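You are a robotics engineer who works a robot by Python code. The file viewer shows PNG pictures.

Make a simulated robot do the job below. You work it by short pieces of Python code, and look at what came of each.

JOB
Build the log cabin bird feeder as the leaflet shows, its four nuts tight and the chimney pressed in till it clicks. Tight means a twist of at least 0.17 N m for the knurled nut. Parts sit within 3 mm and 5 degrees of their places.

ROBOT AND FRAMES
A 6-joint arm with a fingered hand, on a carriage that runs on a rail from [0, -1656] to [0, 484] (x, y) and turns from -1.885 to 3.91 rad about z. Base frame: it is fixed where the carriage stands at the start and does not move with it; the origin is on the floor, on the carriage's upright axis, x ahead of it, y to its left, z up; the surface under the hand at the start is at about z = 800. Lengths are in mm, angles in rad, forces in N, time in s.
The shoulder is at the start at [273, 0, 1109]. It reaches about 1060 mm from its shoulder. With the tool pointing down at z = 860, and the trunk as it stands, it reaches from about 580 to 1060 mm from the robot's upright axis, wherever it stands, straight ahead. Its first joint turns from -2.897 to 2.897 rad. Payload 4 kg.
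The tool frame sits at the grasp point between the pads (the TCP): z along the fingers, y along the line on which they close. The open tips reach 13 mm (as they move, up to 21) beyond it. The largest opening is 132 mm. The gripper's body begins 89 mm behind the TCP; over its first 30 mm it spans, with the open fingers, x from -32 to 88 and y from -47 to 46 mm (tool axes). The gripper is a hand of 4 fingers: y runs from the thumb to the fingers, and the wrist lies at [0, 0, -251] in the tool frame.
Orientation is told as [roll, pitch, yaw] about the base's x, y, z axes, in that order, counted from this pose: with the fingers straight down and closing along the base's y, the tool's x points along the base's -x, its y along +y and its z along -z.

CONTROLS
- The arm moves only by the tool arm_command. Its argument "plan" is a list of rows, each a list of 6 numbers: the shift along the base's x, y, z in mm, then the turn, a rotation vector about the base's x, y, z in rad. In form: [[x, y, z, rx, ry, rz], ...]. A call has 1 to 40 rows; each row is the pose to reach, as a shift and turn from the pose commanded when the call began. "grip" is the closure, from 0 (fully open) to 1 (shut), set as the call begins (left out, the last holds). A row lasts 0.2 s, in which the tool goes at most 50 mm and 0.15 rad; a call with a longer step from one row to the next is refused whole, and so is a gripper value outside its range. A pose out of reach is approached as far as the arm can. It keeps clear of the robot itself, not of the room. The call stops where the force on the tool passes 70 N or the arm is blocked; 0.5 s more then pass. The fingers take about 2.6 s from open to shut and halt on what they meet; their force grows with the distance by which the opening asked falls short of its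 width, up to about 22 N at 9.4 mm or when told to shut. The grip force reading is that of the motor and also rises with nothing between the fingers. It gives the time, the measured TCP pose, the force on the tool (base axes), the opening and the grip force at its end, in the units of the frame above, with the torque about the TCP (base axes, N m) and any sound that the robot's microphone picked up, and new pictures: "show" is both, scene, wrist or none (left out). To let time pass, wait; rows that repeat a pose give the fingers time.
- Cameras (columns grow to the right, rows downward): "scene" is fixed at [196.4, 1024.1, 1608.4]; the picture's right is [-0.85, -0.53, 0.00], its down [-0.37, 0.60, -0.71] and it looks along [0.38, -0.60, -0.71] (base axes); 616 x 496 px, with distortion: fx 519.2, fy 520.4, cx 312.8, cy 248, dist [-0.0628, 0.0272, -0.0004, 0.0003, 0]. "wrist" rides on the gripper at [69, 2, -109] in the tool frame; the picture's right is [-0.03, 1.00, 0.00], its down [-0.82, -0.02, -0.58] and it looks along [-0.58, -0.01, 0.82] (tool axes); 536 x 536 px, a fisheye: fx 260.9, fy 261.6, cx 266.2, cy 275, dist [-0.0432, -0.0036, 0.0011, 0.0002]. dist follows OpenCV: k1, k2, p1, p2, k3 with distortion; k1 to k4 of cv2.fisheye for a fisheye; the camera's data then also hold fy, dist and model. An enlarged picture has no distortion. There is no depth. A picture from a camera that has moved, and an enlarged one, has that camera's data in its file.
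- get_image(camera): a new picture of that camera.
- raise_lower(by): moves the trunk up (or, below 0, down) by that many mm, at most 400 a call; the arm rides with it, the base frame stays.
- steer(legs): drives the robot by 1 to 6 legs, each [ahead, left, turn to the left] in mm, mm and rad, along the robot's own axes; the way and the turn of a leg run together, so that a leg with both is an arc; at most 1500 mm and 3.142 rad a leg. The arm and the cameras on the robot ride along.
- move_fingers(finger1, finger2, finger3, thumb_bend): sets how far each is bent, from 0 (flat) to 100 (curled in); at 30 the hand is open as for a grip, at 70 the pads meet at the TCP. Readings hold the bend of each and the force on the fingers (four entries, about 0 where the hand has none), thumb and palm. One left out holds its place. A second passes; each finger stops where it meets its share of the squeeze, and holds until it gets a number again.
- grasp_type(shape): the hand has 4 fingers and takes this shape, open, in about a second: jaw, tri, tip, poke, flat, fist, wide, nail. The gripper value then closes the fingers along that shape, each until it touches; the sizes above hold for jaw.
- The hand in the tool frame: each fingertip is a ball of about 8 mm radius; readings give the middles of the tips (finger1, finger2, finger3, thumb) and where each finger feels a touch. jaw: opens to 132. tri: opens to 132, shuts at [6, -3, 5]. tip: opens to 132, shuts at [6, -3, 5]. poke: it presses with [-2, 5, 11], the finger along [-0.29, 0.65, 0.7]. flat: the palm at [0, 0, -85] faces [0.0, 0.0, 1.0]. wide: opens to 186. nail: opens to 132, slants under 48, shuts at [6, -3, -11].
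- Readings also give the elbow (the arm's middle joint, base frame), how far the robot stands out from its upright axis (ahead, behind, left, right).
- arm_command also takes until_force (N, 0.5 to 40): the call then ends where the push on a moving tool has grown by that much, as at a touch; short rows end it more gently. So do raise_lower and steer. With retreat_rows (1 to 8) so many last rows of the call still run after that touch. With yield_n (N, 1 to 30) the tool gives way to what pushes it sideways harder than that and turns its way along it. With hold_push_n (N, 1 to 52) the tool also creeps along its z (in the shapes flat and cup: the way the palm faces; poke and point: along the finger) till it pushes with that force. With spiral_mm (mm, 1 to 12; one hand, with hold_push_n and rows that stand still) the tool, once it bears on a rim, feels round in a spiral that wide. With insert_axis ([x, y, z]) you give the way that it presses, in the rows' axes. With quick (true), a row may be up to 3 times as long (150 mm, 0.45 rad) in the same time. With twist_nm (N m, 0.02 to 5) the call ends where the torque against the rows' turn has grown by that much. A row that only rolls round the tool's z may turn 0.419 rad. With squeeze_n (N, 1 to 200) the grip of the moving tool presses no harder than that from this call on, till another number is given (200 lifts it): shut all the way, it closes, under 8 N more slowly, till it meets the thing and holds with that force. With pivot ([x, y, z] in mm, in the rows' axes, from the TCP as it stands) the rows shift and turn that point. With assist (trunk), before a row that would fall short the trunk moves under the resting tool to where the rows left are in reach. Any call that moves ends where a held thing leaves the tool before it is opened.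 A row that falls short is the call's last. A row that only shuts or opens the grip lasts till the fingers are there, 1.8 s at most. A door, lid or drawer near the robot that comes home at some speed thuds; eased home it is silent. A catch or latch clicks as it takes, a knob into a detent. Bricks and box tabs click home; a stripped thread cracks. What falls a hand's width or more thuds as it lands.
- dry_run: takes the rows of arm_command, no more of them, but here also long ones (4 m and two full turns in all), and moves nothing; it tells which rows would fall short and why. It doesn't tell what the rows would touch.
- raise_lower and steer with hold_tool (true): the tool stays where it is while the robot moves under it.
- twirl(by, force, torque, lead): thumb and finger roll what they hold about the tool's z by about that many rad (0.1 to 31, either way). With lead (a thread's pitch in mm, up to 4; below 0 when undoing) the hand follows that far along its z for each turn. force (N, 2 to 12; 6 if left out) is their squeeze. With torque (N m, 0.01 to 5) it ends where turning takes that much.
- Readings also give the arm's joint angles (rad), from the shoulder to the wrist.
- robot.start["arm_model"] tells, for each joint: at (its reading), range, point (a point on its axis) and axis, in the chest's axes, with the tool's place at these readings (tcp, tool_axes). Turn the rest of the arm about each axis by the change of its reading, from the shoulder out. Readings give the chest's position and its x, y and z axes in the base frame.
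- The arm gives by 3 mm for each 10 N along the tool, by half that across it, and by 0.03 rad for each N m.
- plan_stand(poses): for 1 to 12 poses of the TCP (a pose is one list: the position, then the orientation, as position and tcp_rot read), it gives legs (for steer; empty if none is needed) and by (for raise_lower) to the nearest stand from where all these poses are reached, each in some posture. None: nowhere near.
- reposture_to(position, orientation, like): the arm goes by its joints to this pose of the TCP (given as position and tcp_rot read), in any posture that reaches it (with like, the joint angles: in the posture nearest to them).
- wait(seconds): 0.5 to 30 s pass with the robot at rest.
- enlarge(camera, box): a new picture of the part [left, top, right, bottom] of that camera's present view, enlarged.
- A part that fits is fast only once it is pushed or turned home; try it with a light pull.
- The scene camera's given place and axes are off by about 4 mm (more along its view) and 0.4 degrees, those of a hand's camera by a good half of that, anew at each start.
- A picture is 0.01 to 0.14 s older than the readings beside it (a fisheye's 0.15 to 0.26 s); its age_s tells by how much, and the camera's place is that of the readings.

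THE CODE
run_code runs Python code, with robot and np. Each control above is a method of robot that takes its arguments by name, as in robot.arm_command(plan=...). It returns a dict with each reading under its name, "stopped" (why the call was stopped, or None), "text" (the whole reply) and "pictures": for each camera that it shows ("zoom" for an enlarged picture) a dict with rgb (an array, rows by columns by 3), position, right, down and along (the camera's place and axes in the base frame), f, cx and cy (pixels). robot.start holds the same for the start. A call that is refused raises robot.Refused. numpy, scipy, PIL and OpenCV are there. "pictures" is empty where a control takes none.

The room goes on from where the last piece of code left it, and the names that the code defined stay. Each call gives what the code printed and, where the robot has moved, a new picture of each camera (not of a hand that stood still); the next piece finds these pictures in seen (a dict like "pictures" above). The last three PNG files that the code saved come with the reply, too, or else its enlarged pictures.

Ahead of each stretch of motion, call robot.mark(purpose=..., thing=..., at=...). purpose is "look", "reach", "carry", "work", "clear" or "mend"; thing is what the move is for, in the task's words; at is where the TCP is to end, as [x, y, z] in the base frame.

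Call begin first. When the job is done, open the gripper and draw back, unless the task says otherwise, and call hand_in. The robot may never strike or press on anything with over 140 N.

Request:
begin()

```text
The code runs in /workdir/runs/start0.
time: 0.0
position: [598.0, 449.8, 1152.6]
tcp_rot: [-0.001, -0.001, -0.001]
wrist_force: [-0.1, -0.5, -0.2]
moment: [-0.01, 0.0, 0.0]
grip_width: 131.8
grip_force: 0.1
shape: jaw
bend: [30.0, 30.0, 30.0, 30.0]
finger forces: [0.0, 0.0, 0.0, 0.1, 0.1, 0.0]
fingertips: [[18.6, 73.7, 4.7], [-17.9, 74.1, 5.1], [-17.7, -74.3, 4.9], [17.8, -74.6, 4.5]]
joint angles: [-0.944, 0.361, 0.0, 1.55, 0.0, 1.23, -0.627]
elbow: [382.2, 152.9, 1490.5]
trunk travel left (down, up): [-425.0, 203.0]
robot x, y, heading: [0.2, 0.1, 0.001]
stands out: [655.0, 300.0, 714.0, 1886.0]
chest position: [274.0, -0.1, 1109.4]
chest axes: [[1.0, 0.0, 0.0], [0.0, 1.0, 0.0], [0.0, 0.0, 1.0]]
at 0 s; pictures: scene, wrist
```

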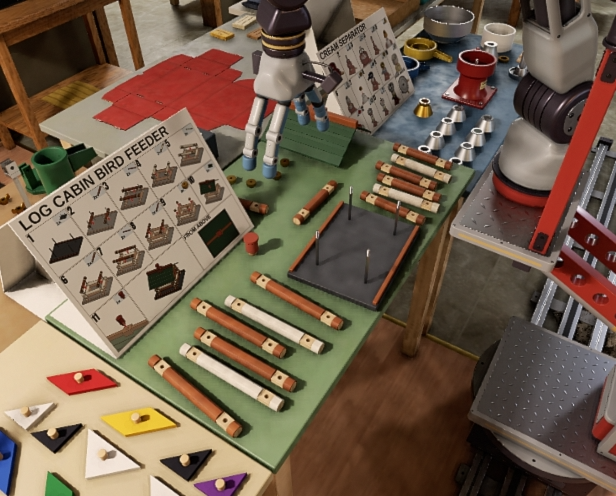

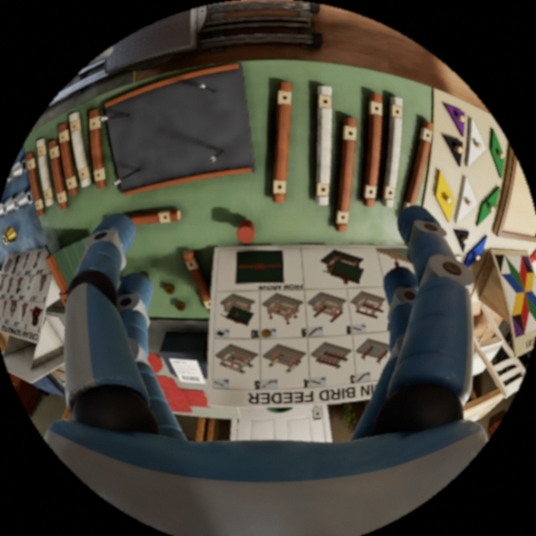

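```python
import json, os
from PIL import Image
print(robot.start.keys())
print(robot.start['arm_model'])
for k,v in robot.start['pictures'].items():
    print(k,{a:b for a,b in v.items() if a!='rgb'})
r=robot.enlarge(camera='scene',box=[0,100,270,370])
z=r['pictures']['zoom']
print(z['rgb'].shape,{a:b for a,b in z.items() if a!='rgb'})
print(r['text'])
```

```text
dict_keys(['stopped', 'text', 'time', 'position', 'tcp_rot', 'wrist_force', 'moment', 'grip_width', 'grip_force', 'shape', 'bend', 'finger forces', 'fingertips', 'joint angles', 'elbow', 'trunk travel left (down, up)', 'robot x, y, heading', 'stands out', 'chest position', 'chest axes', 'pictures', 'arm_model'])
{'at': [-0.94492, 0.36111, 0.0, 1.55003, 0.0, 1.23028, -0.62588], 'range': [[-2.86234, 2.86234], [-1.46608, 2.05949], [0.0, 0.0], [0.03491, 2.56563], [-2.86234, 2.86234], [-2.00713, 2.00713], [-3.00197, 3.00197]], 'point': [[0.0, 0.0, -162.5], [0.0, 0.0, 0.0], [26.3, 36.4, 119.0], [109.7, 151.8, 382.5], [184.0, 254.5, 380.1], [325.2, 449.9, 294.7], [325.2, 449.9, 224.7]], 'axis': [[0.0, 0.0, -1.0], [-0.8104, 0.5858, 0.0], [0.0, 0.0, 0.0], [-0.8104, 0.5858, 0.0], [0.5522, 0.7639, -0.3339], [-0.8104, 0.5858, -0.0001], [0.0001, 0.0, -1.0]], 'slides': [False, False, False, False, False, False, False], 'tcp': [325.2, 449.9, 43.4], 'tool_axes': [[-1.0, 0.0001, -0.0001], [0.0001, 1.0, 0.0], [0.0001, 0.0, -1.0]]}
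scene {'position': array([ 196.4, 1024.1, 1608.4]), 'right': array([-0.8483, -0.5295,  0.    ]), 'down': array([-0.3734,  0.5982, -0.709 ]), 'along': array([ 0.3755, -0.6015, -0.7052]), 'f': 519.2, 'cx': 312.8, 'cy': 248.0, 'fy': 520.4, 'dist': array([-0.0628,  0.0272, -0.0004,  0.0003,  0.    ]), 'model': 'radial', 'age_s': 0.037}
wrist {'position': array([ 529.5,  451. , 1262.9]), 'right': array([2.360e-02, 9.997e-01, 9.000e-04]), 'down': array([ 0.8152, -0.0198,  0.5789]), 'along': array([ 0.5787, -0.013 , -0.8155]), 'f': 260.9, 'cx': 266.2, 'cy': 275.0, 'fy': 261.6, 'dist': array([-0.0432, -0.0036,  0.0011,  0.0002]), 'model': 'fisheye', 'age_s': 0.223}
(500, 616, 3) {'position': array([ 196.4, 1024.1, 1608.4]), 'right': array([-0.8483, -0.5295,  0.    ]), 'down': array([-0.3734,  0.5982, -0.709 ]), 'along': array([ 0.3755, -0.6015, -0.7052]), 'f': 942.4, 'cx': 588.4, 'cy': 274.2, 'age_s': 0.037}
1.82 times; it has an f, cx and cy of its own
at 0 s; pictures: 002_zoom.png
```

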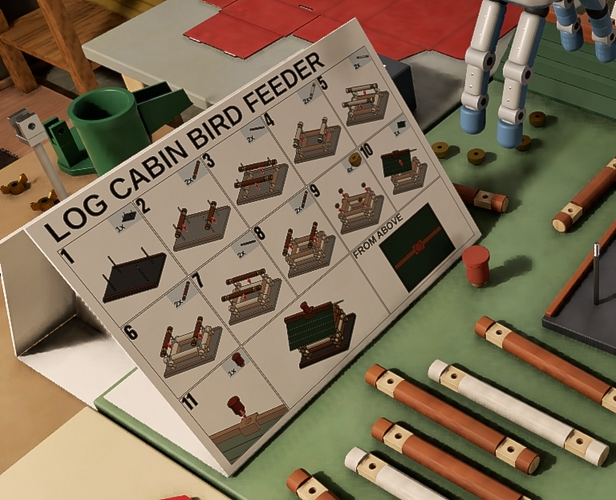

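```python
import cv2
def zoom(cam,box,name=None):
    r=robot.enlarge(camera=cam,box=[int(b) for b in box])
    z=r['pictures']['zoom']
    if name: Image.fromarray(z['rgb']).save(name)
    return z
z1=zoom('scene',[30,180,135,275],'a.png')
z2=zoom('scene',[110,125,225,220],'b.png')
z3=zoom('scene',[60,235,165,330],'c.png')
```

```text
at 0 s; pictures: a.png, b.png, c.png
```

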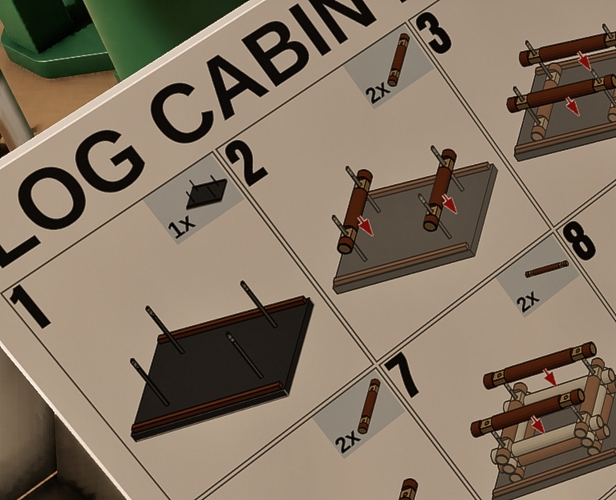

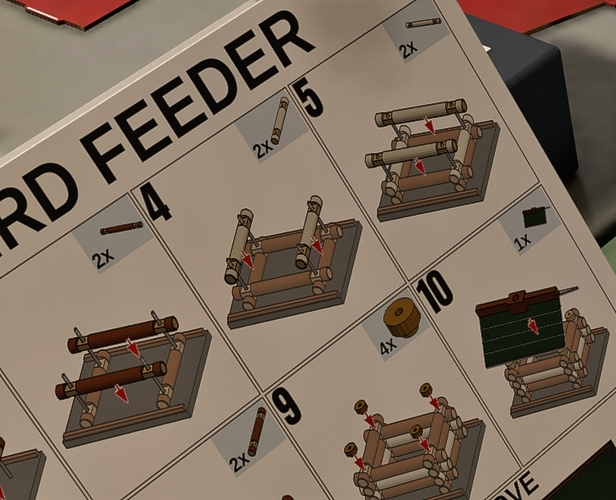

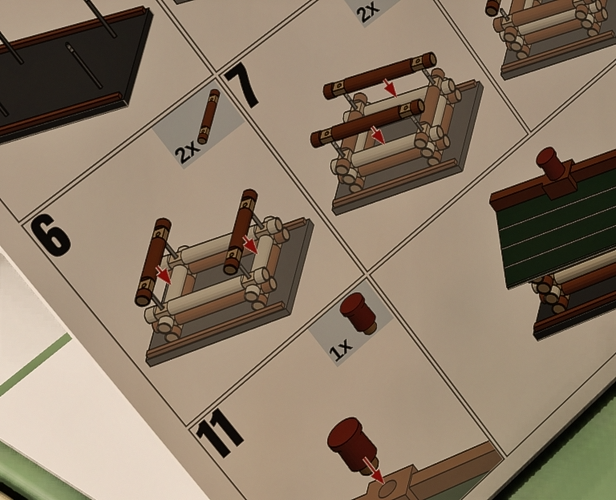

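```python
def ray(p,u,v):
    m=p.get('model')
    fx=p['f']; fy=p.get('fy',fx)
    if m=='radial':
        K=np.array([[fx,0,p['cx']],[0,fy,p['cy']],[0,0,1]])
        x,y=cv2.undistortPoints(np.array([[[u,v]]],float),K,np.array(p['dist']))[0,0]
    elif m=='fisheye':
        xd=(u-p['cx'])/fx; yd=(v-p['cy'])/fy
        td=np.hypot(xd,yd); th=td; k=p['dist']
        for _ in range(20):
            th=td/(1+k[0]*th**2+k[1]*th**4+k[2]*th**6+k[3]*th**8)
        s=np.sin(th)/td if td>1e-9 else 1
        d=xd*s*np.array(p['right'])+yd*s*np.array(p['down'])+np.cos(th)*np.array(p['along'])
        return d/np.linalg.norm(d)
    else:
        x=(u-p['cx'])/fx; y=(v-p['cy'])/fy
    d=x*np.array(p['right'])+y*np.array(p['down'])+np.array(p['along'])
    return d/np.linalg.norm(d)
def proj(p,P):
    P=np.asarray(P,float); Q=P-np.array(p['position'])
    X=Q@np.array(p['right']);Y=Q@np.array(p['down']);Z=Q@np.array(p['along'])
    m=p.get('model'); fx=p['f']; fy=p.get('fy',fx)
    if m=='fisheye':
        r=np.hypot(X,Y); th=np.arctan2(r,Z); k=p['dist']
        td=th*(1+k[0]*th**2+k[1]*th**4+k[2]*th**6+k[3]*th**8)
        s=td/np.maximum(r,1e-9); x=X*s;y=Y*s
    else:
        x=X/Z;y=Y/Z
        if m=='radial':
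            k1,k2,p1,p2,k3=p['dist']; r2=x*x+y*y
            s=1+k1*r2+k2*r2**2+k3*r2**3
            x,y=x*s+2*p1*x*y+p2*(r2+2*x*x), y*s+p1*(r2+2*y*y)+2*p2*x*y
    return np.stack([p['cx']+fx*x,p['cy']+fy*y],-1)
def onz(p,u,v,z):
    d=ray(p,u,v); o=np.array(p['position']); return o+d*(z-o[2])/d[2]
def tri(obs):
    A=np.zeros((3,3));b=np.zeros(3)
    for p,u,v in obs:
        d=ray(p,u,v);M=np.eye(3)-np.outer(d,d);A+=M;b+=M@np.array(p['position'])
    X=np.linalg.solve(A,b)
    return X,[np.round(proj(p,X)-[u,v],1) for p,u,v in obs]
S0=robot.start['pictures']['scene'];W0=robot.start['pictures']['wrist']
tiles=[]
for x in range(0,616,80):
    for y in range(60,496,64):
        if x<520:
            x0=min(x,616-102);y0=min(y,496-82)
            tiles.append(zoom('scene',[x0,y0,x0+102,y0+82]))
print(len(tiles))
def mosaic(tiles,P):
    out=np.zeros(P.shape[:2]+(3,),np.float32);w=np.zeros(P.shape[:2],np.float32)
    for t in tiles:
        uv=proj(t,P).astype(np.float32);h,wd=t['rgb'].shape[:2]
        m=np.minimum(np.minimum(uv[...,0],wd-1-uv[...,0]),np.minimum(uv[...,1],h-1-uv[...,1])).clip(0,None)**2
        if m.max()<=0: continue
        im=cv2.remap(t['rgb'],uv[...,0],uv[...,1],cv2.INTER_CUBIC)
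        out+=im*m[...,None];w+=m
    return (out/np.maximum(w,1e-6)[...,None]).clip(0,255).astype(np.uint8)
# leaflet corners in first zoom z
c=[(24,228),(356,18),(482,236),(231,476)]
B1=onz(z,*c[2],800);B0=onz(z,*c[3],800);print(B0,B1)
H=cv2.getPerspectiveTransform(np.float32([(0,0),(1600,0),(1600,1200),(0,1200)]),np.float32(c))
gu,gv=np.meshgrid(np.arange(1600),np.arange(1200))
q=np.stack([gu,gv,np.ones_like(gu)],-1)@H.T;q=q[...,:2]/q[...,2:]
P=z['position']+1000*(((q[...,0]-z['cx'])/z['f'])[...,None]*z['right']+((q[...,1]-z['cy'])/z['f'])[...,None]*z['down']+z['along'])
L=mosaic(tiles,P)
L=(255*(L/255.)**0.7).astype(np.uint8)
Image.fromarray(L).save('leaf.png')
def grid(x0,x1,y0,y1,zz,s):
    # picture: up=+x, left=+y
    gy,gx=np.meshgrid(np.arange(y1,y0,-1/s),np.arange(x1,x0,-1/s))
    return np.stack([gx,gy,np.full_like(gx,zz)],-1)
T=mosaic(tiles,grid(300,950,-250,850,810,1.5))
Image.fromarray(T).save('top.png')
```

```text
49
[778.63686406 766.9700302  800.        ] [777.68282532 347.74650631 800.        ]
at 0 s; pictures: leaf.png, top.png
```

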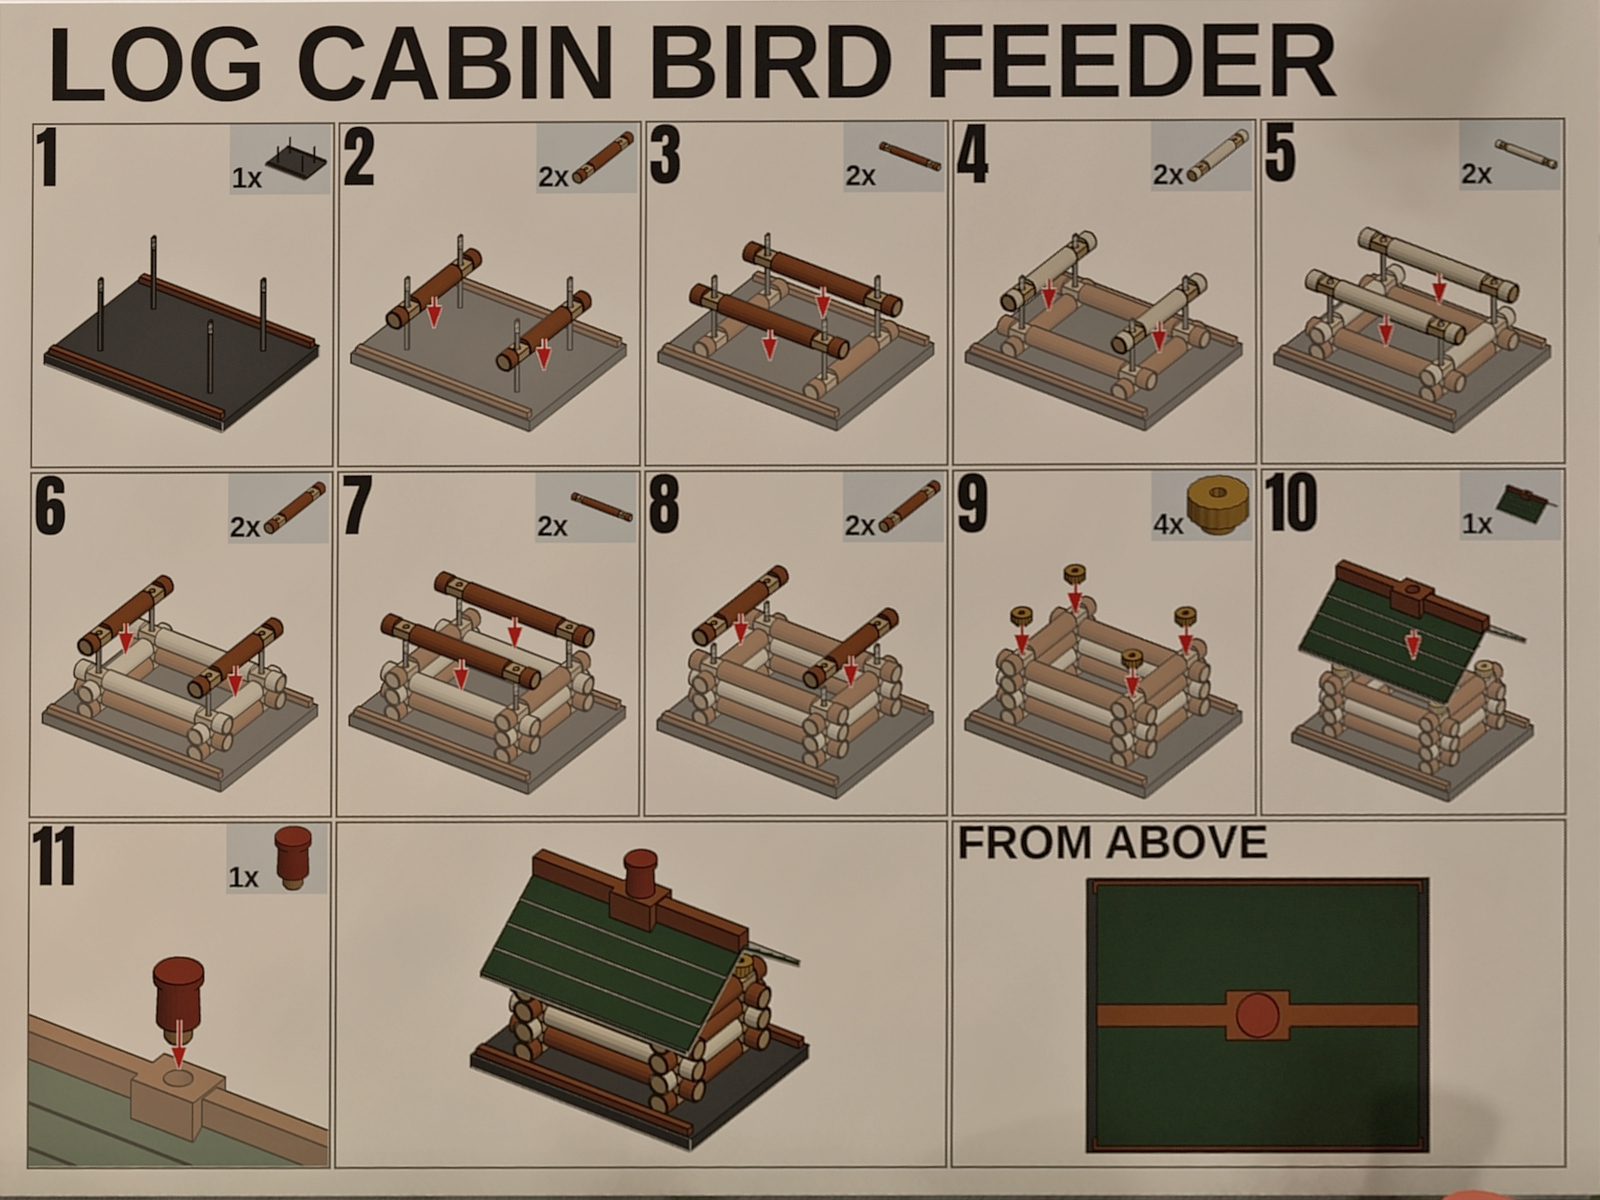

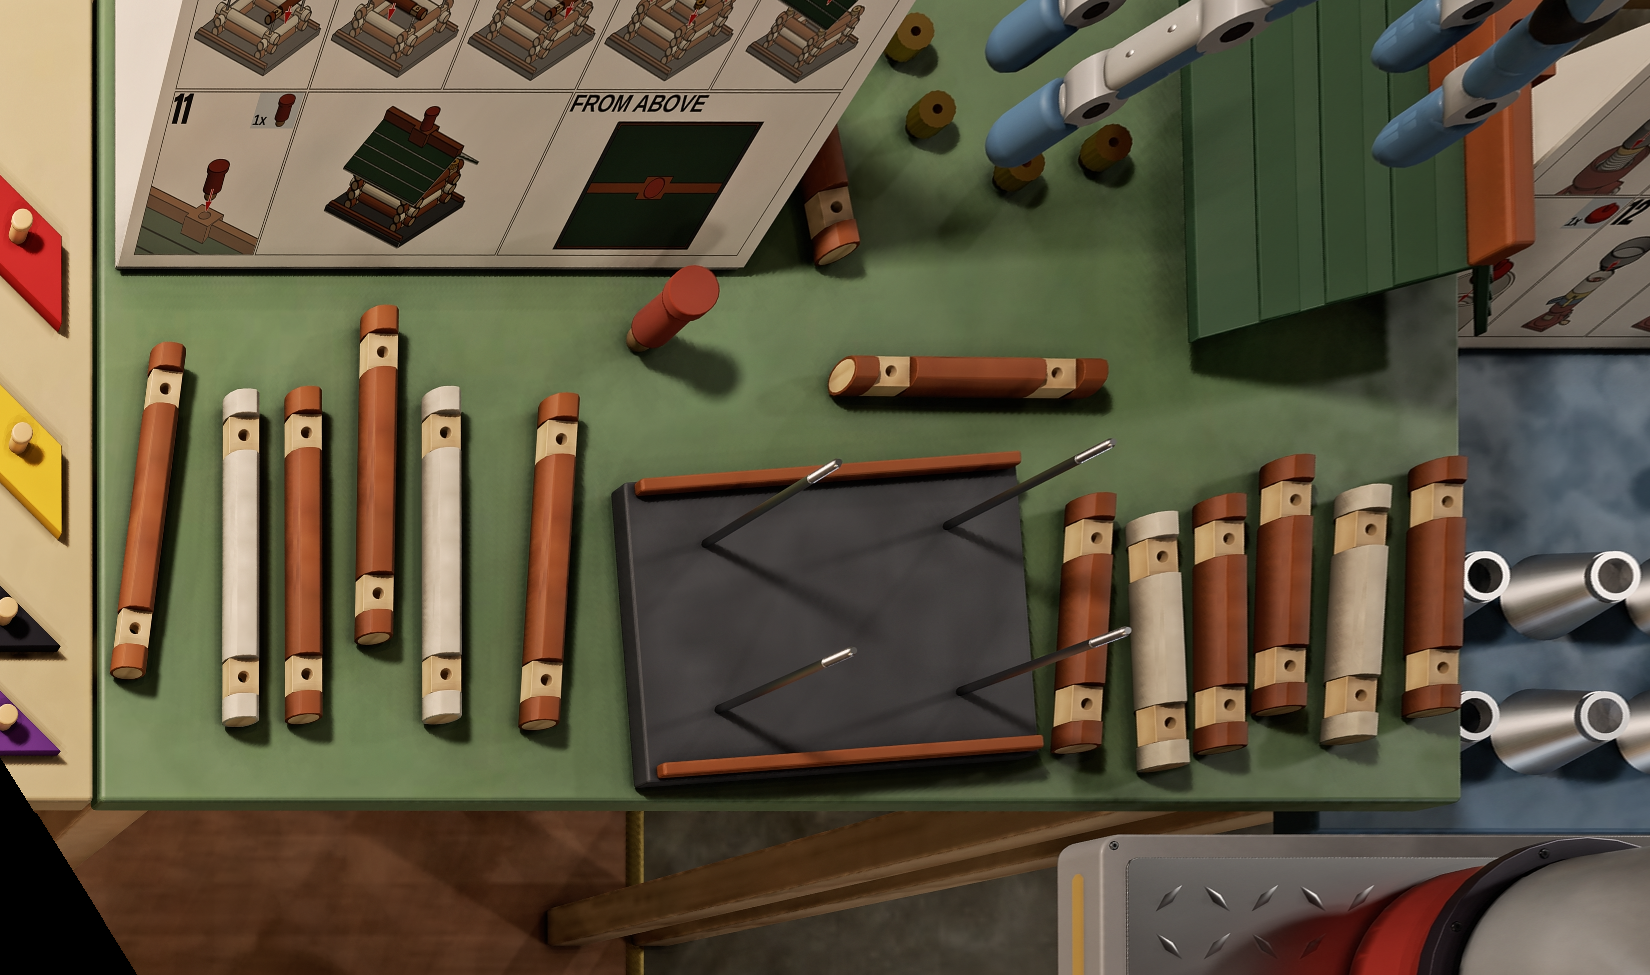

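```python
def tileset(cam,x0,y0,x1,y1,w=100,step=80):
    out=[]
    W,Hh=(616,496) if cam=='scene' else (536,536)
    h=int(w*0.8) if cam=='scene' else w
    sy=int(step*0.8) if cam=='scene' else step
    for x in range(int(x0),int(x1),step):
        for y in range(int(y0),int(y1),sy):
            a=max(0,min(x,W-w));b=max(0,min(y,Hh-h))
            try: out.append(zoom(cam,[a,b,a+w,b+h]))
            except Exception as e: print(a,b,e)
    return out
wt0=tileset('wrist',10,40,460,330,100,70)
print({a:b for a,b in wt0[0].items() if a!='rgb'},wt0[0]['rgb'].shape)
def mosaic(tiles,P):
    out=np.zeros(P.shape[:2]+(3,),np.float32);w=np.zeros(P.shape[:2],np.float32)
    for t in tiles:
        uv=proj(t,P).astype(np.float32);h,wd=t['rgb'].shape[:2]
        m=np.minimum(np.minimum(uv[...,0],wd-1-uv[...,0]),np.minimum(uv[...,1],h-1-uv[...,1])).clip(0,None)**2
        if t.get('model')!='fisheye': m=m*(((P-t['position'])@t['along'])>0)
        if m.max()<=0: continue
        im=cv2.remap(t['rgb'],uv[...,0],uv[...,1],cv2.INTER_CUBIC)
        out+=im*m[...,None];w+=m
    return (out/np.maximum(w,1e-6)[...,None]).clip(0,255).astype(np.uint8)
T=mosaic(wt0,grid(400,1050,-250,850,810,1.5))
Image.fromarray(T).save('topw.png')
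```

```text
{'position': array([ 529.5,  451. , 1262.9]), 'right': array([2.360e-02, 9.997e-01, 9.000e-04]), 'down': array([ 0.8152, -0.0198,  0.5789]), 'along': array([ 0.5787, -0.013 , -0.8155]), 'f': 369.2, 'cx': 791.6, 'cy': 791.6, 'age_s': 0.223} (536, 536, 3)
at 0 s; pictures: topw.png
```

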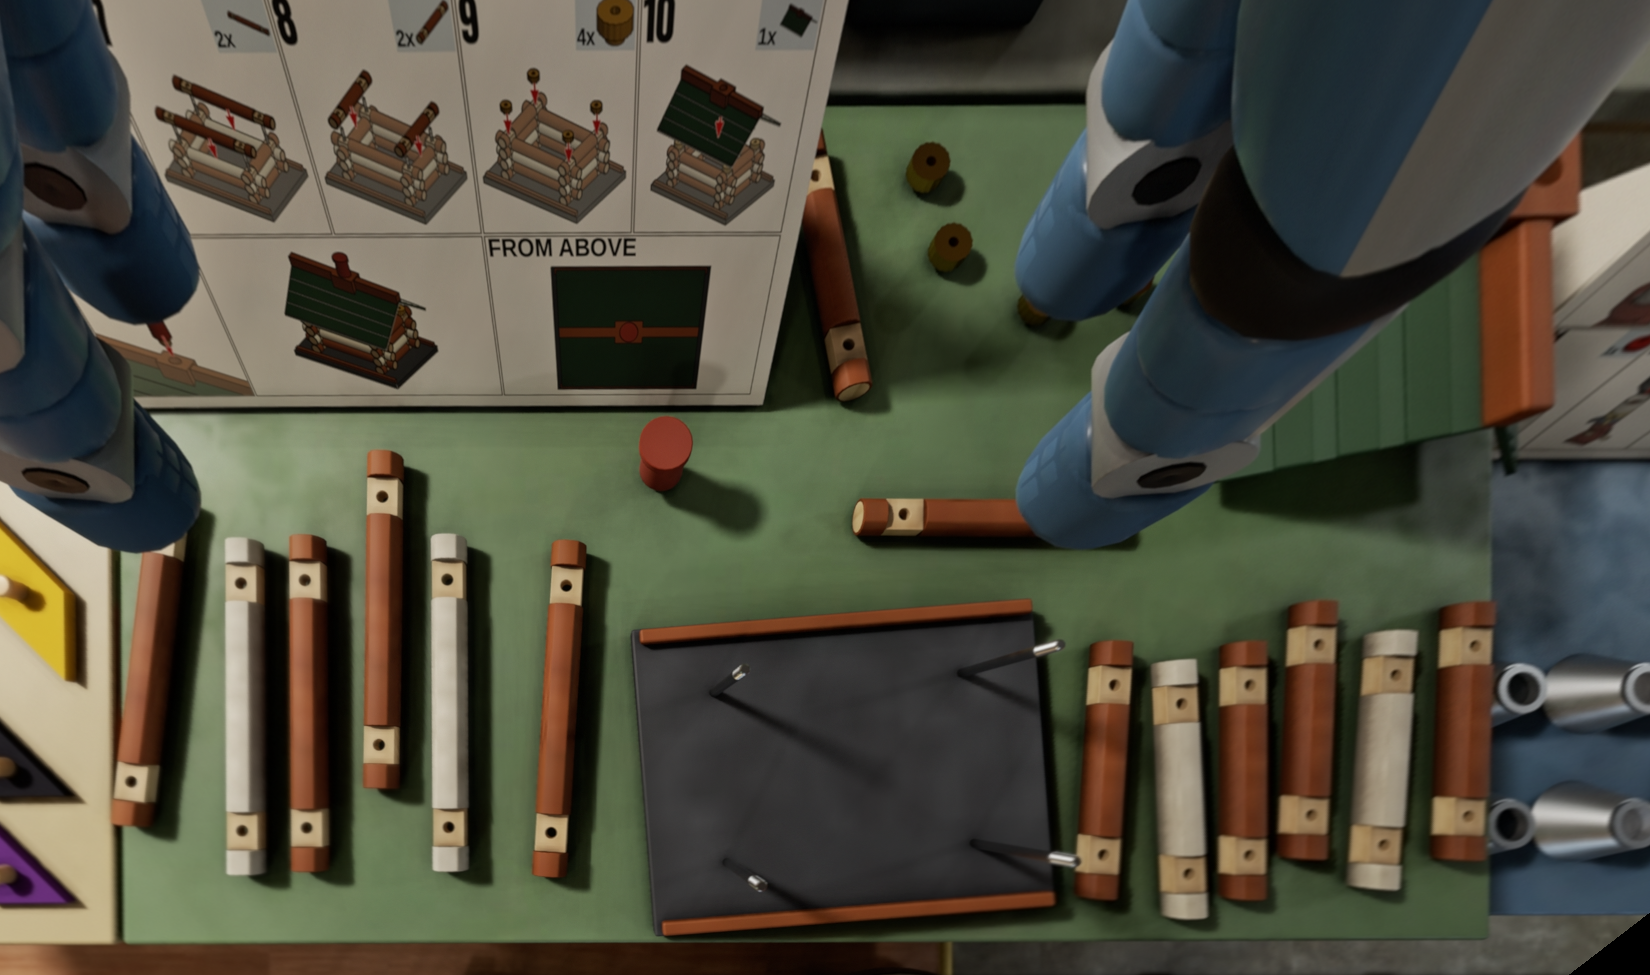

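```python
def ps(u,v): return np.array([950-v/1.5,850-u/1.5,810])
def pw(u,v): return np.array([1050-v/1.5,850-u/1.5,810])
def tri2(rays):
    A=np.zeros((3,3));b=np.zeros(3)
    for o,P in rays:
        d=(P-o)/np.linalg.norm(P-o);M=np.eye(3)-np.outer(d,d);A+=M;b+=M@o
    X=np.linalg.solve(A,b)
    e=[np.linalg.norm(np.cross(X-o,(P-o)/np.linalg.norm(P-o))) for o,P in rays]
    return np.round(X,1),np.round(e,1)
pairs={'L1n':((134,628),(131,781)),'L2f':((243,435),(240,583)),'L2n':((243,677),(242,831)),'L3f':((306,432),(304,580)),'L3n':((305,674),(306,828)),
'L4f':((382,351),(382,496)),'L4n':((377,593),(378,745)),'L5f':((445,432),(447,579)),'L5n':((444,674),(448,827)),'L6f':((561,439),(566,586)),'L6n':((546,680),(551,832)),
'S1f':((1096,538),(1114,685)),'S1n':((1086,703),(1102,855)),'S2f':((1162,556),(1181,703)),'S2n':((1170,722),(1187,873)),'S3f':((1228,538),(1249,685)),'S3n':((1229,704),(1249,855)),
'S4f':((1295,499),(1318,644)),'S4n':((1290,665),(1310,815)),'S5f':((1370,529),(1396,675)),'S5n':((1361,694),(1383,844)),'S6f':((1447,501),(1474,646)),'S6n':((1442,668),(1467,816)),
'S7l':((890,371),(903,514)),'S8n':((837,207),(848,344)),
'rodFL_b':((707,543),(714,692)),'rodFL_t':((838,463),(745,669)),'rodFR_b':((948,526),(962,673)),'rodFR_t':((1112,442),(1061,645)),
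'rodNL_b':((720,709),(727,861)),'rodNL_t':((854,651),(763,886)),'rodNR_b':((961,691),(975,843)),'rodNR_t':((1128,631),(1076,861)),
'nut1':((915,31),(930,161)),'nut2':((937,108),(953,242)),'chim':((691,291),(666,443)),
'tabNL':((97,801),(124,942)),'tabNR':((1458,799),(1487,938)),'ridge':((1532,240),(1552,402))}
F={}
for k,(a,b) in pairs.items():
    X,e=tri2([(S0['position'],ps(*a)),(W0['position'],pw(*b))]);F[k]=X;print(k,X,e)
z1=zoom('scene',[170,290,300,395],'a.png')
z1=zoom('wrist',[255,70,355,170],'b.png')
z1=zoom('scene',[215,95,365,215],'c.png')
```

```text
L1n [529.8 761.3 812.4] [0.5 0.5]
L2f [660.  688.8 811.6] [0.9 0.9]
L2n [497.  688.3 811.7] [1. 1.]
L3f [662.3 646.6 811. ] [0.8 0.8]
L3n [499.2 646.4 810.6] [1.3 1.3]
L4f [718.1 595.  809.4] [1.4 1.4]
L4n [554.  598.4 809.9] [0.7 0.7]
L5f [663.9 552.2 807.9] [0.7 0.7]
L5n [499.9 552.4 808.5] [1.5 1.5]
L6f [660.4 472.8 805.2] [0.3 0.3]
L6n [496.4 483.6 807.6] [1.4 1.4]
S1f [597.4  98.6 794.7] [3.1 3.1]
S1n [481.7 115.8 805.2] [3.8 3.8]
S2f [584.8  54.4 796. ] [3.5 3.5]
S2n [469.4  59.1 805.3] [3.8 3.8]
S3f [597.1   9.  796.3] [4. 4.]
S3n [481.6  18.6 805.5] [4.4 4.4]
S4f [625.6 -41.3 793. ] [4.2 4.2]
S4n [508.1 -22.5 805.3] [4.2 4.2]
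S5f [602.9 -86.4 798.9] [5. 5.]
S5n [488.6 -69.2 806.6] [4.5 4.5]
S6f [ 621.9 -137.3  800.1] [5.1 5.1]
S6n [ 506.9 -126.1  805.5] [4.9 4.9]
S7l [713.8 240.2 792.8] [0.3 0.3]
S8n [825.  280.1 797.8] [3. 3.]
rodFL_b [590.2 373.4 804. ] [0.9 0.9]
rodFL_t [590.2 373.3 899.8] [1.2 1.2]
rodFR_b [605.  202.5 796.1] [1.9 1.9]
rodFR_t [605.3 202.1 893.8] [3. 3.]
rodNL_b [477.1 365.9 806.7] [1.9 1.9]
rodNL_t [476.3 366.2 904.5] [2.9 2.9]
rodNR_b [489.8 199.7 804.1] [3.4 3.4]
rodNR_t [489.2 201.9 903.4] [3.5 3.5]
nut1 [945.7 226.4 799.4] [4.9 4.9]
nut2 [897.3 206.6 793.1] [3.7 3.7]
chim [741.2 408.  833.6] [1.6 1.6]
tabNL [419.3 779.7 793.3] [1.4 1.4]
tabNR [ 422.4 -155.3  793. ] [5.1 5.1]
ridge [ 752.9 -103.6  861.4] [5.5 5.5]
at 0 s; pictures: a.png, b.png, c.png
```

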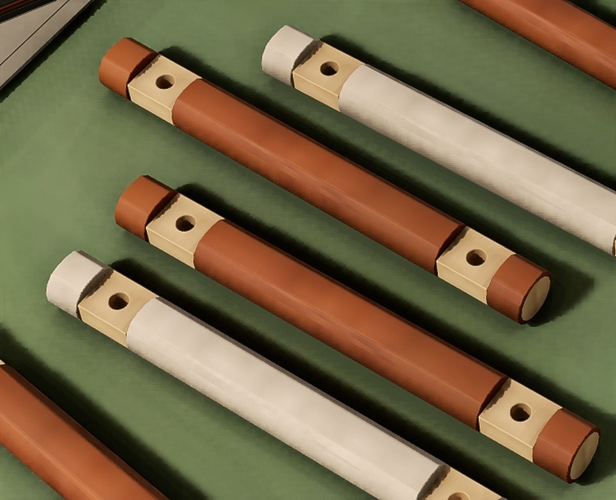

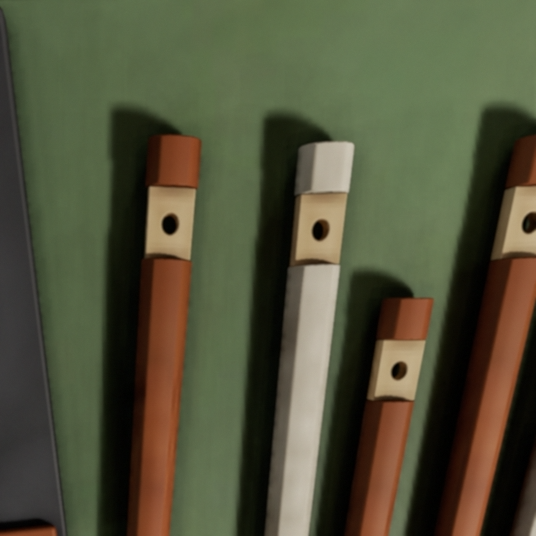

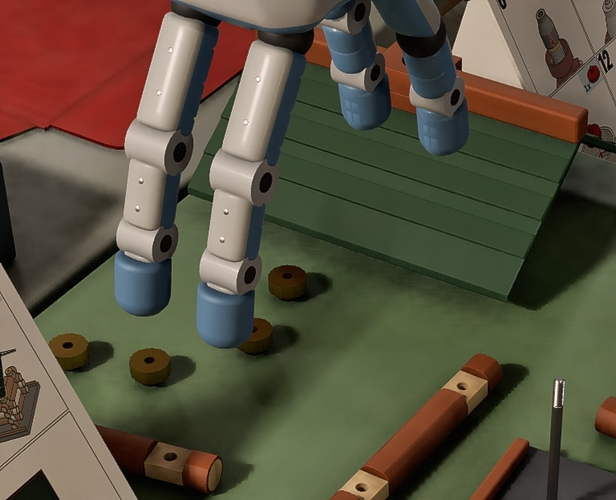

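```python
from scipy.spatial.transform import Rotation as Rot
poses=[[540,14,815,0,0,0],[540,14,930,0,0,0],[564,-132,815,0,0,0],[610,750,815,0,0,0],[483,283,930,0,0,1.63],[547,201,930,0,0,0.06],[533,370,830,0,0,0.06],[880,295,815,0,0,0.2],[490,200,940,0,0,0]]
print(robot.plan_stand(poses=poses)['text'])
print(robot.plan_stand(poses=poses+[[945,226,805,0,0,0]])['text'])
p0=np.array(robot.start['position'])
for p in poses+[[945,226,805,0,0,0]]:
    r=robot.dry_run(plan=[list(np.array(p[:3])-p0)+[0,0,p[5]]]);print(p,r['text'])
z1=zoom('scene',[400,0,616,300],'a.png')
z2=zoom('wrist',[30,0,260,150],'b.png')
z3=zoom('scene',[400,280,616,496],'c.png')
```

```text
legs: [[0.1, 224.8, 0.0]]
by: -200.0
legs: [[0.1, 224.8, 0.0]]
by: -200.0
[540, 14, 815, 0, 0, 0] would fall short: row 1 (row 1: joint 3 at its end (1 is at the shoulder); short by 134.0 mm and 0.0 rad; the last pose is in reach with the trunk moved by 50.0 mm; with assist the robot looks for a place from which the rows are in reach)
fingertips at the last pose, as now bent (base frame): [[522.0, 88.0, 810.0], [558.0, 88.0, 810.0], [558.0, -60.0, 810.0], [522.0, -60.0, 810.0]]
[540, 14, 930, 0, 0, 0] would fall short: row 1 (row 1: joint 3 at its end (1 is at the shoulder); short by 75.0 mm and 0.0 rad; the last pose is in reach with the trunk moved by 100.0 mm; with assist the robot looks for a place from which the rows are in reach)
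fingertips at the last pose, as now bent (base frame): [[522.0, 88.0, 925.0], [558.0, 88.0, 925.0], [558.0, -60.0, 925.0], [522.0, -60.0, 925.0]]
[564, -132, 815, 0, 0, 0] would fall short: row 1 (row 1: joint 3 at its end (1 is at the shoulder); short by 192.0 mm and 0.0 rad; another posture of the arm reaches the last pose; with assist the robot looks for a place from which the rows are in reach)
fingertips at the last pose, as now bent (base frame): [[546.0, -58.0, 810.0], [582.0, -58.0, 810.0], [582.0, -206.0, 810.0], [546.0, -206.0, 810.0]]
[610, 750, 815, 0, 0, 0] would fall short: row 1 (row 1: the arm is stretched; short by 30.0 mm and 0.0 rad; no clear posture reaches the last pose from here; it does with the tool turned by [0.524, 0.0, 0.0] rad about the base axes; with assist the robot looks for a place from which the rows are in reach)
fingertips at the last pose, as now bent (base frame): [[592.0, 824.0, 810.0], [628.0, 824.0, 810.0], [628.0, 676.0, 810.0], [592.0, 676.0, 810.0]]
[483, 283, 930, 0, 0, 1.63] every row is in reach
fingertips at the last pose, as now bent (base frame): [[410.0, 261.0, 925.0], [408.0, 297.0, 925.0], [556.0, 305.0, 925.0], [558.0, 269.0, 925.0]]
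[547, 201, 930, 0, 0, 0.06] every row is in reach
fingertips at the last pose, as now bent (base frame): [[525.0, 274.0, 925.0], [561.0, 276.0, 925.0], [570.0, 128.0, 925.0], [534.0, 126.0, 925.0]]
[533, 370, 830, 0, 0, 0.06] every row is in reach
fingertips at the last pose, as now bent (base frame): [[511.0, 443.0, 825.0], [547.0, 445.0, 825.0], [556.0, 297.0, 825.0], [520.0, 295.0, 825.0]]
[880, 295, 815, 0, 0, 0.2] every row is in reach
fingertips at the last pose, as now bent (base frame): [[848.0, 364.0, 810.0], [883.0, 371.0, 810.0], [912.0, 226.0, 810.0], [877.0, 219.0, 810.0]]
[490, 200, 940, 0, 0, 0] every row is in reach
fingertips at the last pose, as now bent (base frame): [[472.0, 274.0, 935.0], [508.0, 274.0, 935.0], [508.0, 126.0, 935.0], [472.0, 126.0, 935.0]]
[945, 226, 805, 0, 0, 0] every row is in reach
fingertips at the last pose, as now bent (base frame): [[927.0, 300.0, 800.0], [963.0, 300.0, 800.0], [963.0, 152.0, 800.0], [927.0, 152.0, 800.0]]
at 0 s; pictures: scene, wrist, a.png, b.png, c.png
```

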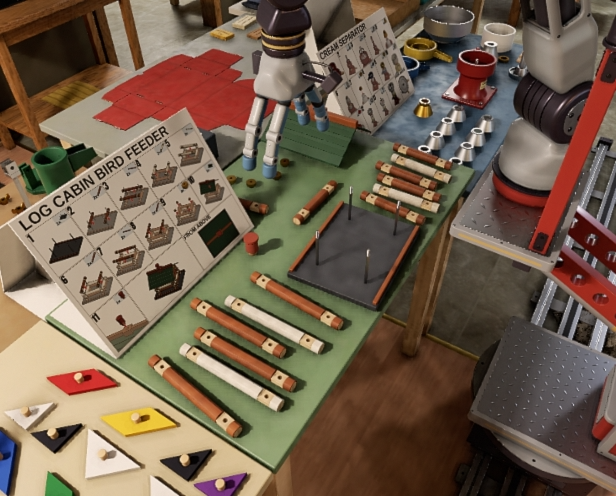

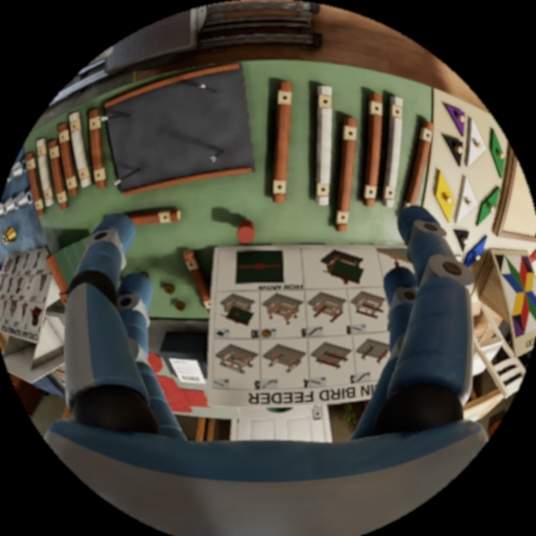

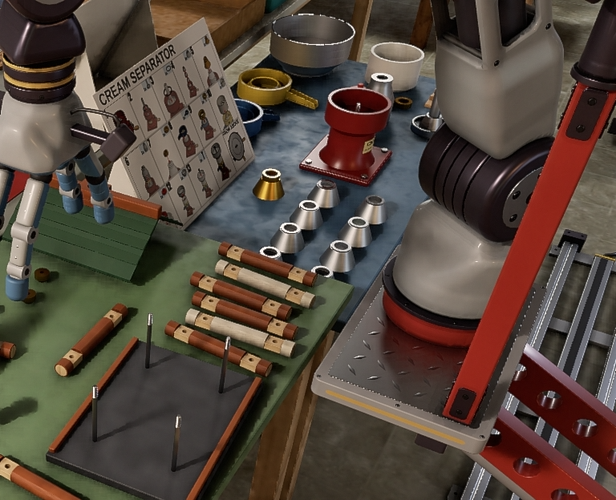

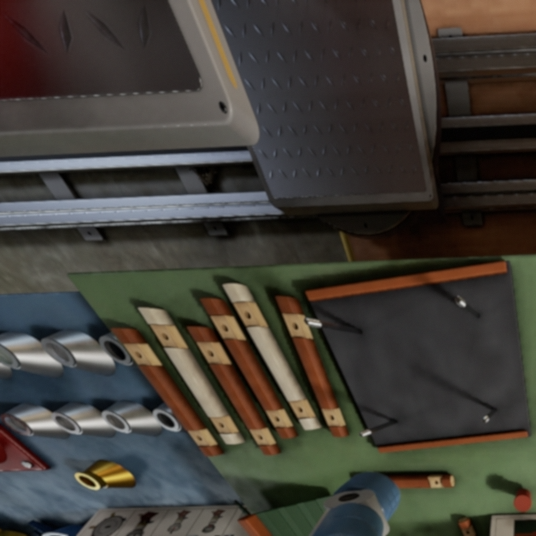

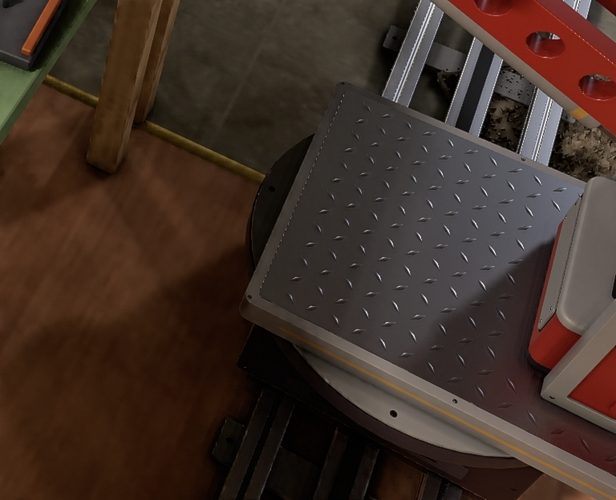

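```python
from scipy.optimize import least_squares
from scipy.ndimage import map_coordinates, gaussian_filter
print(tri([(S0,451,228),(z2,253,140)]))
def patch(tiles,c,half,s,zz=None):
    zz=c[2] if zz is None else zz
    return mosaic(tiles,grid(c[0]-half,c[0]+half,c[1]-half,c[1]+half,zz,s))
def fit_circle(im,r0,c0=None,search=0.5,pol=1):
    # dark disc on light ground; im gray, returns (u,v,r,rms)
    g=gaussian_filter(im.astype(float),r0*0.06)
    h,w=g.shape
    if c0 is None:
        k=gaussian_filter(g,r0*0.55)-gaussian_filter(g,r0*1.3)
        m=int(r0*1.4);kk=pol*k[m:-m,m:-m];v,u=np.unravel_index(np.argmin(kk),kk.shape);c0=(u+m,v+m)
    u,v=c0;r=r0
    for it in range(3):
        an=np.linspace(0,2*np.pi,72,endpoint=False);rr=np.linspace(r*(1-search),r*(1+search),61)
        U=u+np.outer(np.cos(an),rr);V=v+np.outer(np.sin(an),rr)
        pr=map_coordinates(g,[V,U],order=1,mode='nearest');d=pol*np.gradient(pr,axis=1)
        i=d.argmax(1);wgt=d.max(1);pu=U[np.arange(72),i];pv=V[np.arange(72),i]
        wgt=np.clip(wgt/np.percentile(wgt,70),0.05,1)
        res=least_squares(lambda x:np.r_[wgt*(np.hypot(pu-x[0],pv-x[1])-x[2]),0.5*(x[2]-r0)],[u,v,r],loss='cauchy',f_scale=r0*0.04)
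        u,v,r=res.x;search=0.3
    return u,v,r,np.median(np.abs(np.hypot(pu-u,pv-v)-r))
def findhole(tiles,c,R=3.7,half=10,s=8,keep=None):
    im=patch(tiles,c,half,s)
    g=im[...,:2].mean(-1)
    u,v,r,e=fit_circle(g,R*s)
    P=np.array([c[0]+half-v/s,c[1]+half-u/s,c[2]])
    if keep is not None:
        im=im.copy();cv2.circle(im,(int(u*16),int(v*16)),int(r*16),(0,255,255),1,cv2.LINE_AA,4);keep.append(im)
    return P,r/s,e/s
def sheet(ims,n,name):
    h=max(i.shape[0] for i in ims);w=max(i.shape[1] for i in ims)
    o=np.zeros((h*((len(ims)+n-1)//n),w*n,3),np.uint8)
    for k,i in enumerate(ims): o[k//n*h:k//n*h+i.shape[0],k%n*w:k%n*w+i.shape[1]]=i
    Image.fromarray(o).save(name)
holesS={k:a for k,(a,b) in pairs.items() if k[0] in 'LS'};holesS.update({'L1f':(165,388),'S7r':(1056,372)})
holesW={k:b for k,(a,b) in pairs.items() if k[0] in 'LS'};holesW.update({'S8f':(815,175)})
ims=[];DS={};DW={}
for k,a in holesS.items():
    DS[k]=findhole(tiles,ps(*a),keep=ims)
for k,a in holesW.items():
    DW[k]=findhole(wt0,pw(*a),keep=ims)
sheet(ims,9,'a.png')
print(np.median([d[1] for d in DS.values()]),np.median([d[1] for d in DW.values()]))
```

```text
(array([369.45338436, 209.25094832, 888.36971946]), [array([ 0.3, -0.3]), array([1.5, 1.2])])
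3.8671598796873337 3.6769156787697064
at 0 s; pictures: a.png
```

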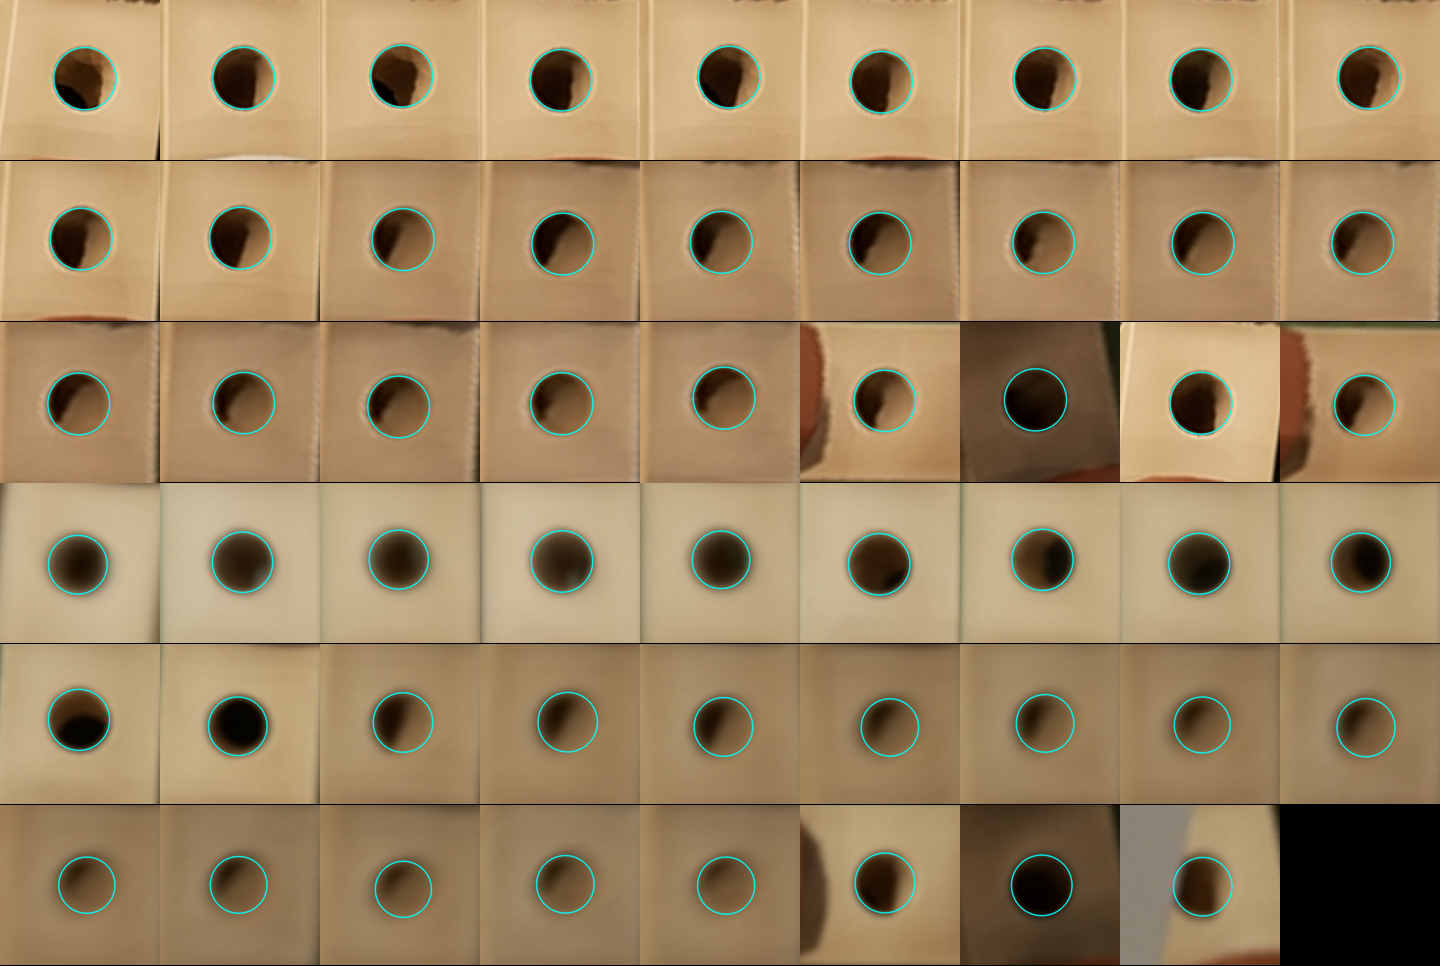

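```python
def camR(p):
    M=np.stack([p['right'],p['down'],p['along']],1);U,_,Vt=np.linalg.svd(M);return U@Vt
views={'S':dict(o=np.array(S0['position']),R=camR(S0),kind='S'),'W0':dict(o=np.array(W0['position']),R=camR(W0),kind='W')}
OBS=[] # view, landmark, dir in cam, sigma(rad)
def addobs(vn,k,P,sig,cam=None):
    # P: point on the ray as seen by cam (default nominal pose of view)
    v=views[vn] if cam is None else dict(o=np.array(cam['position']),R=camR(cam))
    d=v['R'].T@(np.asarray(P)-v['o']);d/=np.linalg.norm(d)
    OBS[:]=[o for o in OBS if not(o[0]==vn and o[1]==k)]
    OBS.append((vn,k,d,sig))
for k,d in DS.items(): addobs('S',k,d[0],0.00025)
for k,d in DW.items(): addobs('W0',k,d[0],0.0005 if k[0]=='L' else 0.0008)
LM={k:d[0].copy() for k,d in DS.items()};LM['S8f']=DW['S8f'][0].copy()
for k,(a,b) in pairs.items():
    if k.startswith('rod'):
        LM[k]=F[k].copy();addobs('S',k,ps(*a),0.001);addobs('W0',k,pw(*b),0.002)
CAL={'S':np.zeros(6),'W':np.zeros(6)};VE={};G=dict(zh=810.,dl=162.,ds=111.)
PS=[0.3,0.0008]
def corr(v,e=None,cal=None):
    c=(cal or CAL)[v['kind']]
    R=v['R']@Rot.from_rotvec(c[3:]).as_matrix();o=v['o']+v['R']@c[:3]
    if e is not None: R=Rot.from_rotvec(e[3:]).as_matrix()@R;o=o+e[:3]
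    return o,R
def extra(L,g): return []
def BA(verbose=True):
    ks=[k for k in LM if any(o[1]==k for o in OBS)];vs=[v for v in views if views[v]['kind']=='W'];gs=list(G)
    x0=np.r_[CAL['S'],CAL['W'],[G[g] for g in gs],np.concatenate([VE.get(v,np.zeros(6)) for v in vs]),np.concatenate([LM[k] for k in ks])]
    ki={k:i for i,k in enumerate(ks)};vn=['S']+vs;vi={v:i for i,v in enumerate(vn)}
    oi=np.array([vi[o[0]] for o in OBS]);li=np.array([ki[o[1]] for o in OBS]);D=np.array([o[2] for o in OBS]);sg=np.array([o[3] for o in OBS])
    E1=np.cross(D,[0,1,0.01]);E1/=np.linalg.norm(E1,axis=1)[:,None];E2=np.cross(D,E1)
    R0=np.array([views[v]['R'] for v in vn]);O0=np.array([views[v]['o'] for v in vn])
    def un(x):
        cal={'S':x[:6],'W':x[6:12]};g=dict(zip(gs,x[12:12+len(gs)]));n=12+len(gs)
        return cal,g,x[n:n+6*len(vs)].reshape(-1,6),x[n+6*len(vs):].reshape(-1,3)
    def f(x):
        cal,g,ve,X=un(x);L=dict(zip(ks,X))
        C=np.vstack([cal['S']]+[cal['W']]*len(vs));e=np.vstack([np.zeros(6),ve])
        R=Rot.from_rotvec(e[:,3:]).as_matrix()@R0@Rot.from_rotvec(C[:,3:]).as_matrix();O=O0+np.einsum('nij,nj->ni',R0,C[:,:3])+e[:,:3]
        q=np.einsum('nji,nj->ni',R[oi],X[li]-O[oi]);q/=np.linalg.norm(q,axis=1)[:,None]
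        r=[np.stack([(q*E1).sum(1),(q*E2).sum(1)],1).ravel()/np.repeat(sg,2)]
        r+=[cal['S'][:3]/[4,4,6],cal['S'][3:]/0.007,cal['W'][:3]/2.5,cal['W'][3:]/0.004,(ve[:,:3]/PS[0]).ravel(),(ve[:,3:]/PS[1]).ravel()]
        c=[]
        for k in ks:
            if k[0] in 'LS' and len(k)==3:
                c.append((L[k][2]-g['zh'])/0.15)
                o=k[:2]+{'n':'f','l':'r'}.get(k[2],'?')
                if o in L: c.append((np.linalg.norm(L[k]-L[o])-g['dl' if k[0]=='L' else 'ds'])/0.1)
            if k.endswith('_t') and k[:-1]+'b' in L: c+=list((L[k]-L[k[:-1]+'b'])[:2]/0.2)
        return np.concatenate(r+[c,extra(L,g)])
    s=least_squares(f,x0,loss='soft_l1',f_scale=2,x_scale='jac')
    cal,g,ve,X=un(s.x);CAL.update(cal);G.update(g);VE.update(dict(zip(vs,ve)));LM.update(dict(zip(ks,X)))
    res=s.fun[:2*len(OBS)].reshape(-1,2)
    if verbose:
        sd=np.sqrt(np.diag(np.linalg.pinv(s.jac.T@s.jac)))
        print('S',np.round(CAL['S'][:3],2),np.round(CAL['S'][3:],4),'W',np.round(CAL['W'][:3],2),np.round(CAL['W'][3:],4),'sdW',np.round(sd[6:9],2),np.round(sd[9:12],4))
        print({k:round(v,2) for k,v in G.items()},np.round(sd[12:12+len(gs)],2),'rms',res.std().round(2))
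        print('bad',[(o[0],o[1],np.round(r,1).tolist()) for o,r in zip(OBS,res) if np.abs(r).max()>3])
    return s
np.set_printoptions(suppress=True,linewidth=160)
BA()
for k in sorted(LM): print(k,np.round(LM[k],1))
```

```text
S [ 5.85 -3.88 -2.63] [ 0.003  -0.0024  0.002 ] W [1.63 0.23 1.85] [ 0.0065 -0.0014  0.0032] sdW [2.59 2.29 2.59] [0.0021 0.0022 0.003 ]
{'zh': np.float64(820.47), 'dl': np.float64(160.58), 'ds': np.float64(110.47)} [4.96 1.43 1.  ] rms 0.16
bad []
L1f [687.9 736.8 820.5]
L1n [528.6 757.1 820.5]
L2f [657.1 684.8 820.5]
L2n [496.5 685.1 820.5]
L3f [658.9 643.3 820.5]
L3n [498.3 643.2 820.5]
L4f [712.6 592.7 820.5]
L4n [552.  595.8 820.5]
L5f [658.9 550.9 820.5]
L5n [498.3 550.9 820.5]
L6f [654.7 473.8 820.5]
L6n [494.5 484.4 820.5]
S1f [589.  118.4 820.5]
S1n [478.7 125.5 820.5]
S2f [576.6  74.9 820.5]
S2n [466.3  70.1 820.5]
S3f [588.6  30.7 820.5]
S3n [478.1  30.7 820.5]
S4f [614.5 -13.9 820.5]
S4n [504.1  -9.4 820.5]
S5f [594.7 -63.7 820.5]
S5n [484.5 -56.4 820.5]
S6f [ 613.4 -114.8  820.5]
S6n [ 503.  -111.1  820.5]
S7l [700.  254.8 820.5]
S7r [698.9 144.3 820.5]
S8f [917.9 311.7 820.5]
S8n [809.4 290.7 820.5]
rodFL_b [584.9 378.2 821.6]
rodFL_t [584.9 378.2 915.9]
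rodFR_b [596.7 217.7 821.1]
rodFR_t [596.7 217.7 915.8]
rodNL_b [474.9 369.5 820.7]
rodNL_t [474.9 369.5 916.4]
rodNR_b [486.7 209.5 821.4]
rodNR_t [486.7 209.5 915.7]
at 0 s; pictures: none, as the robot has not moved
```

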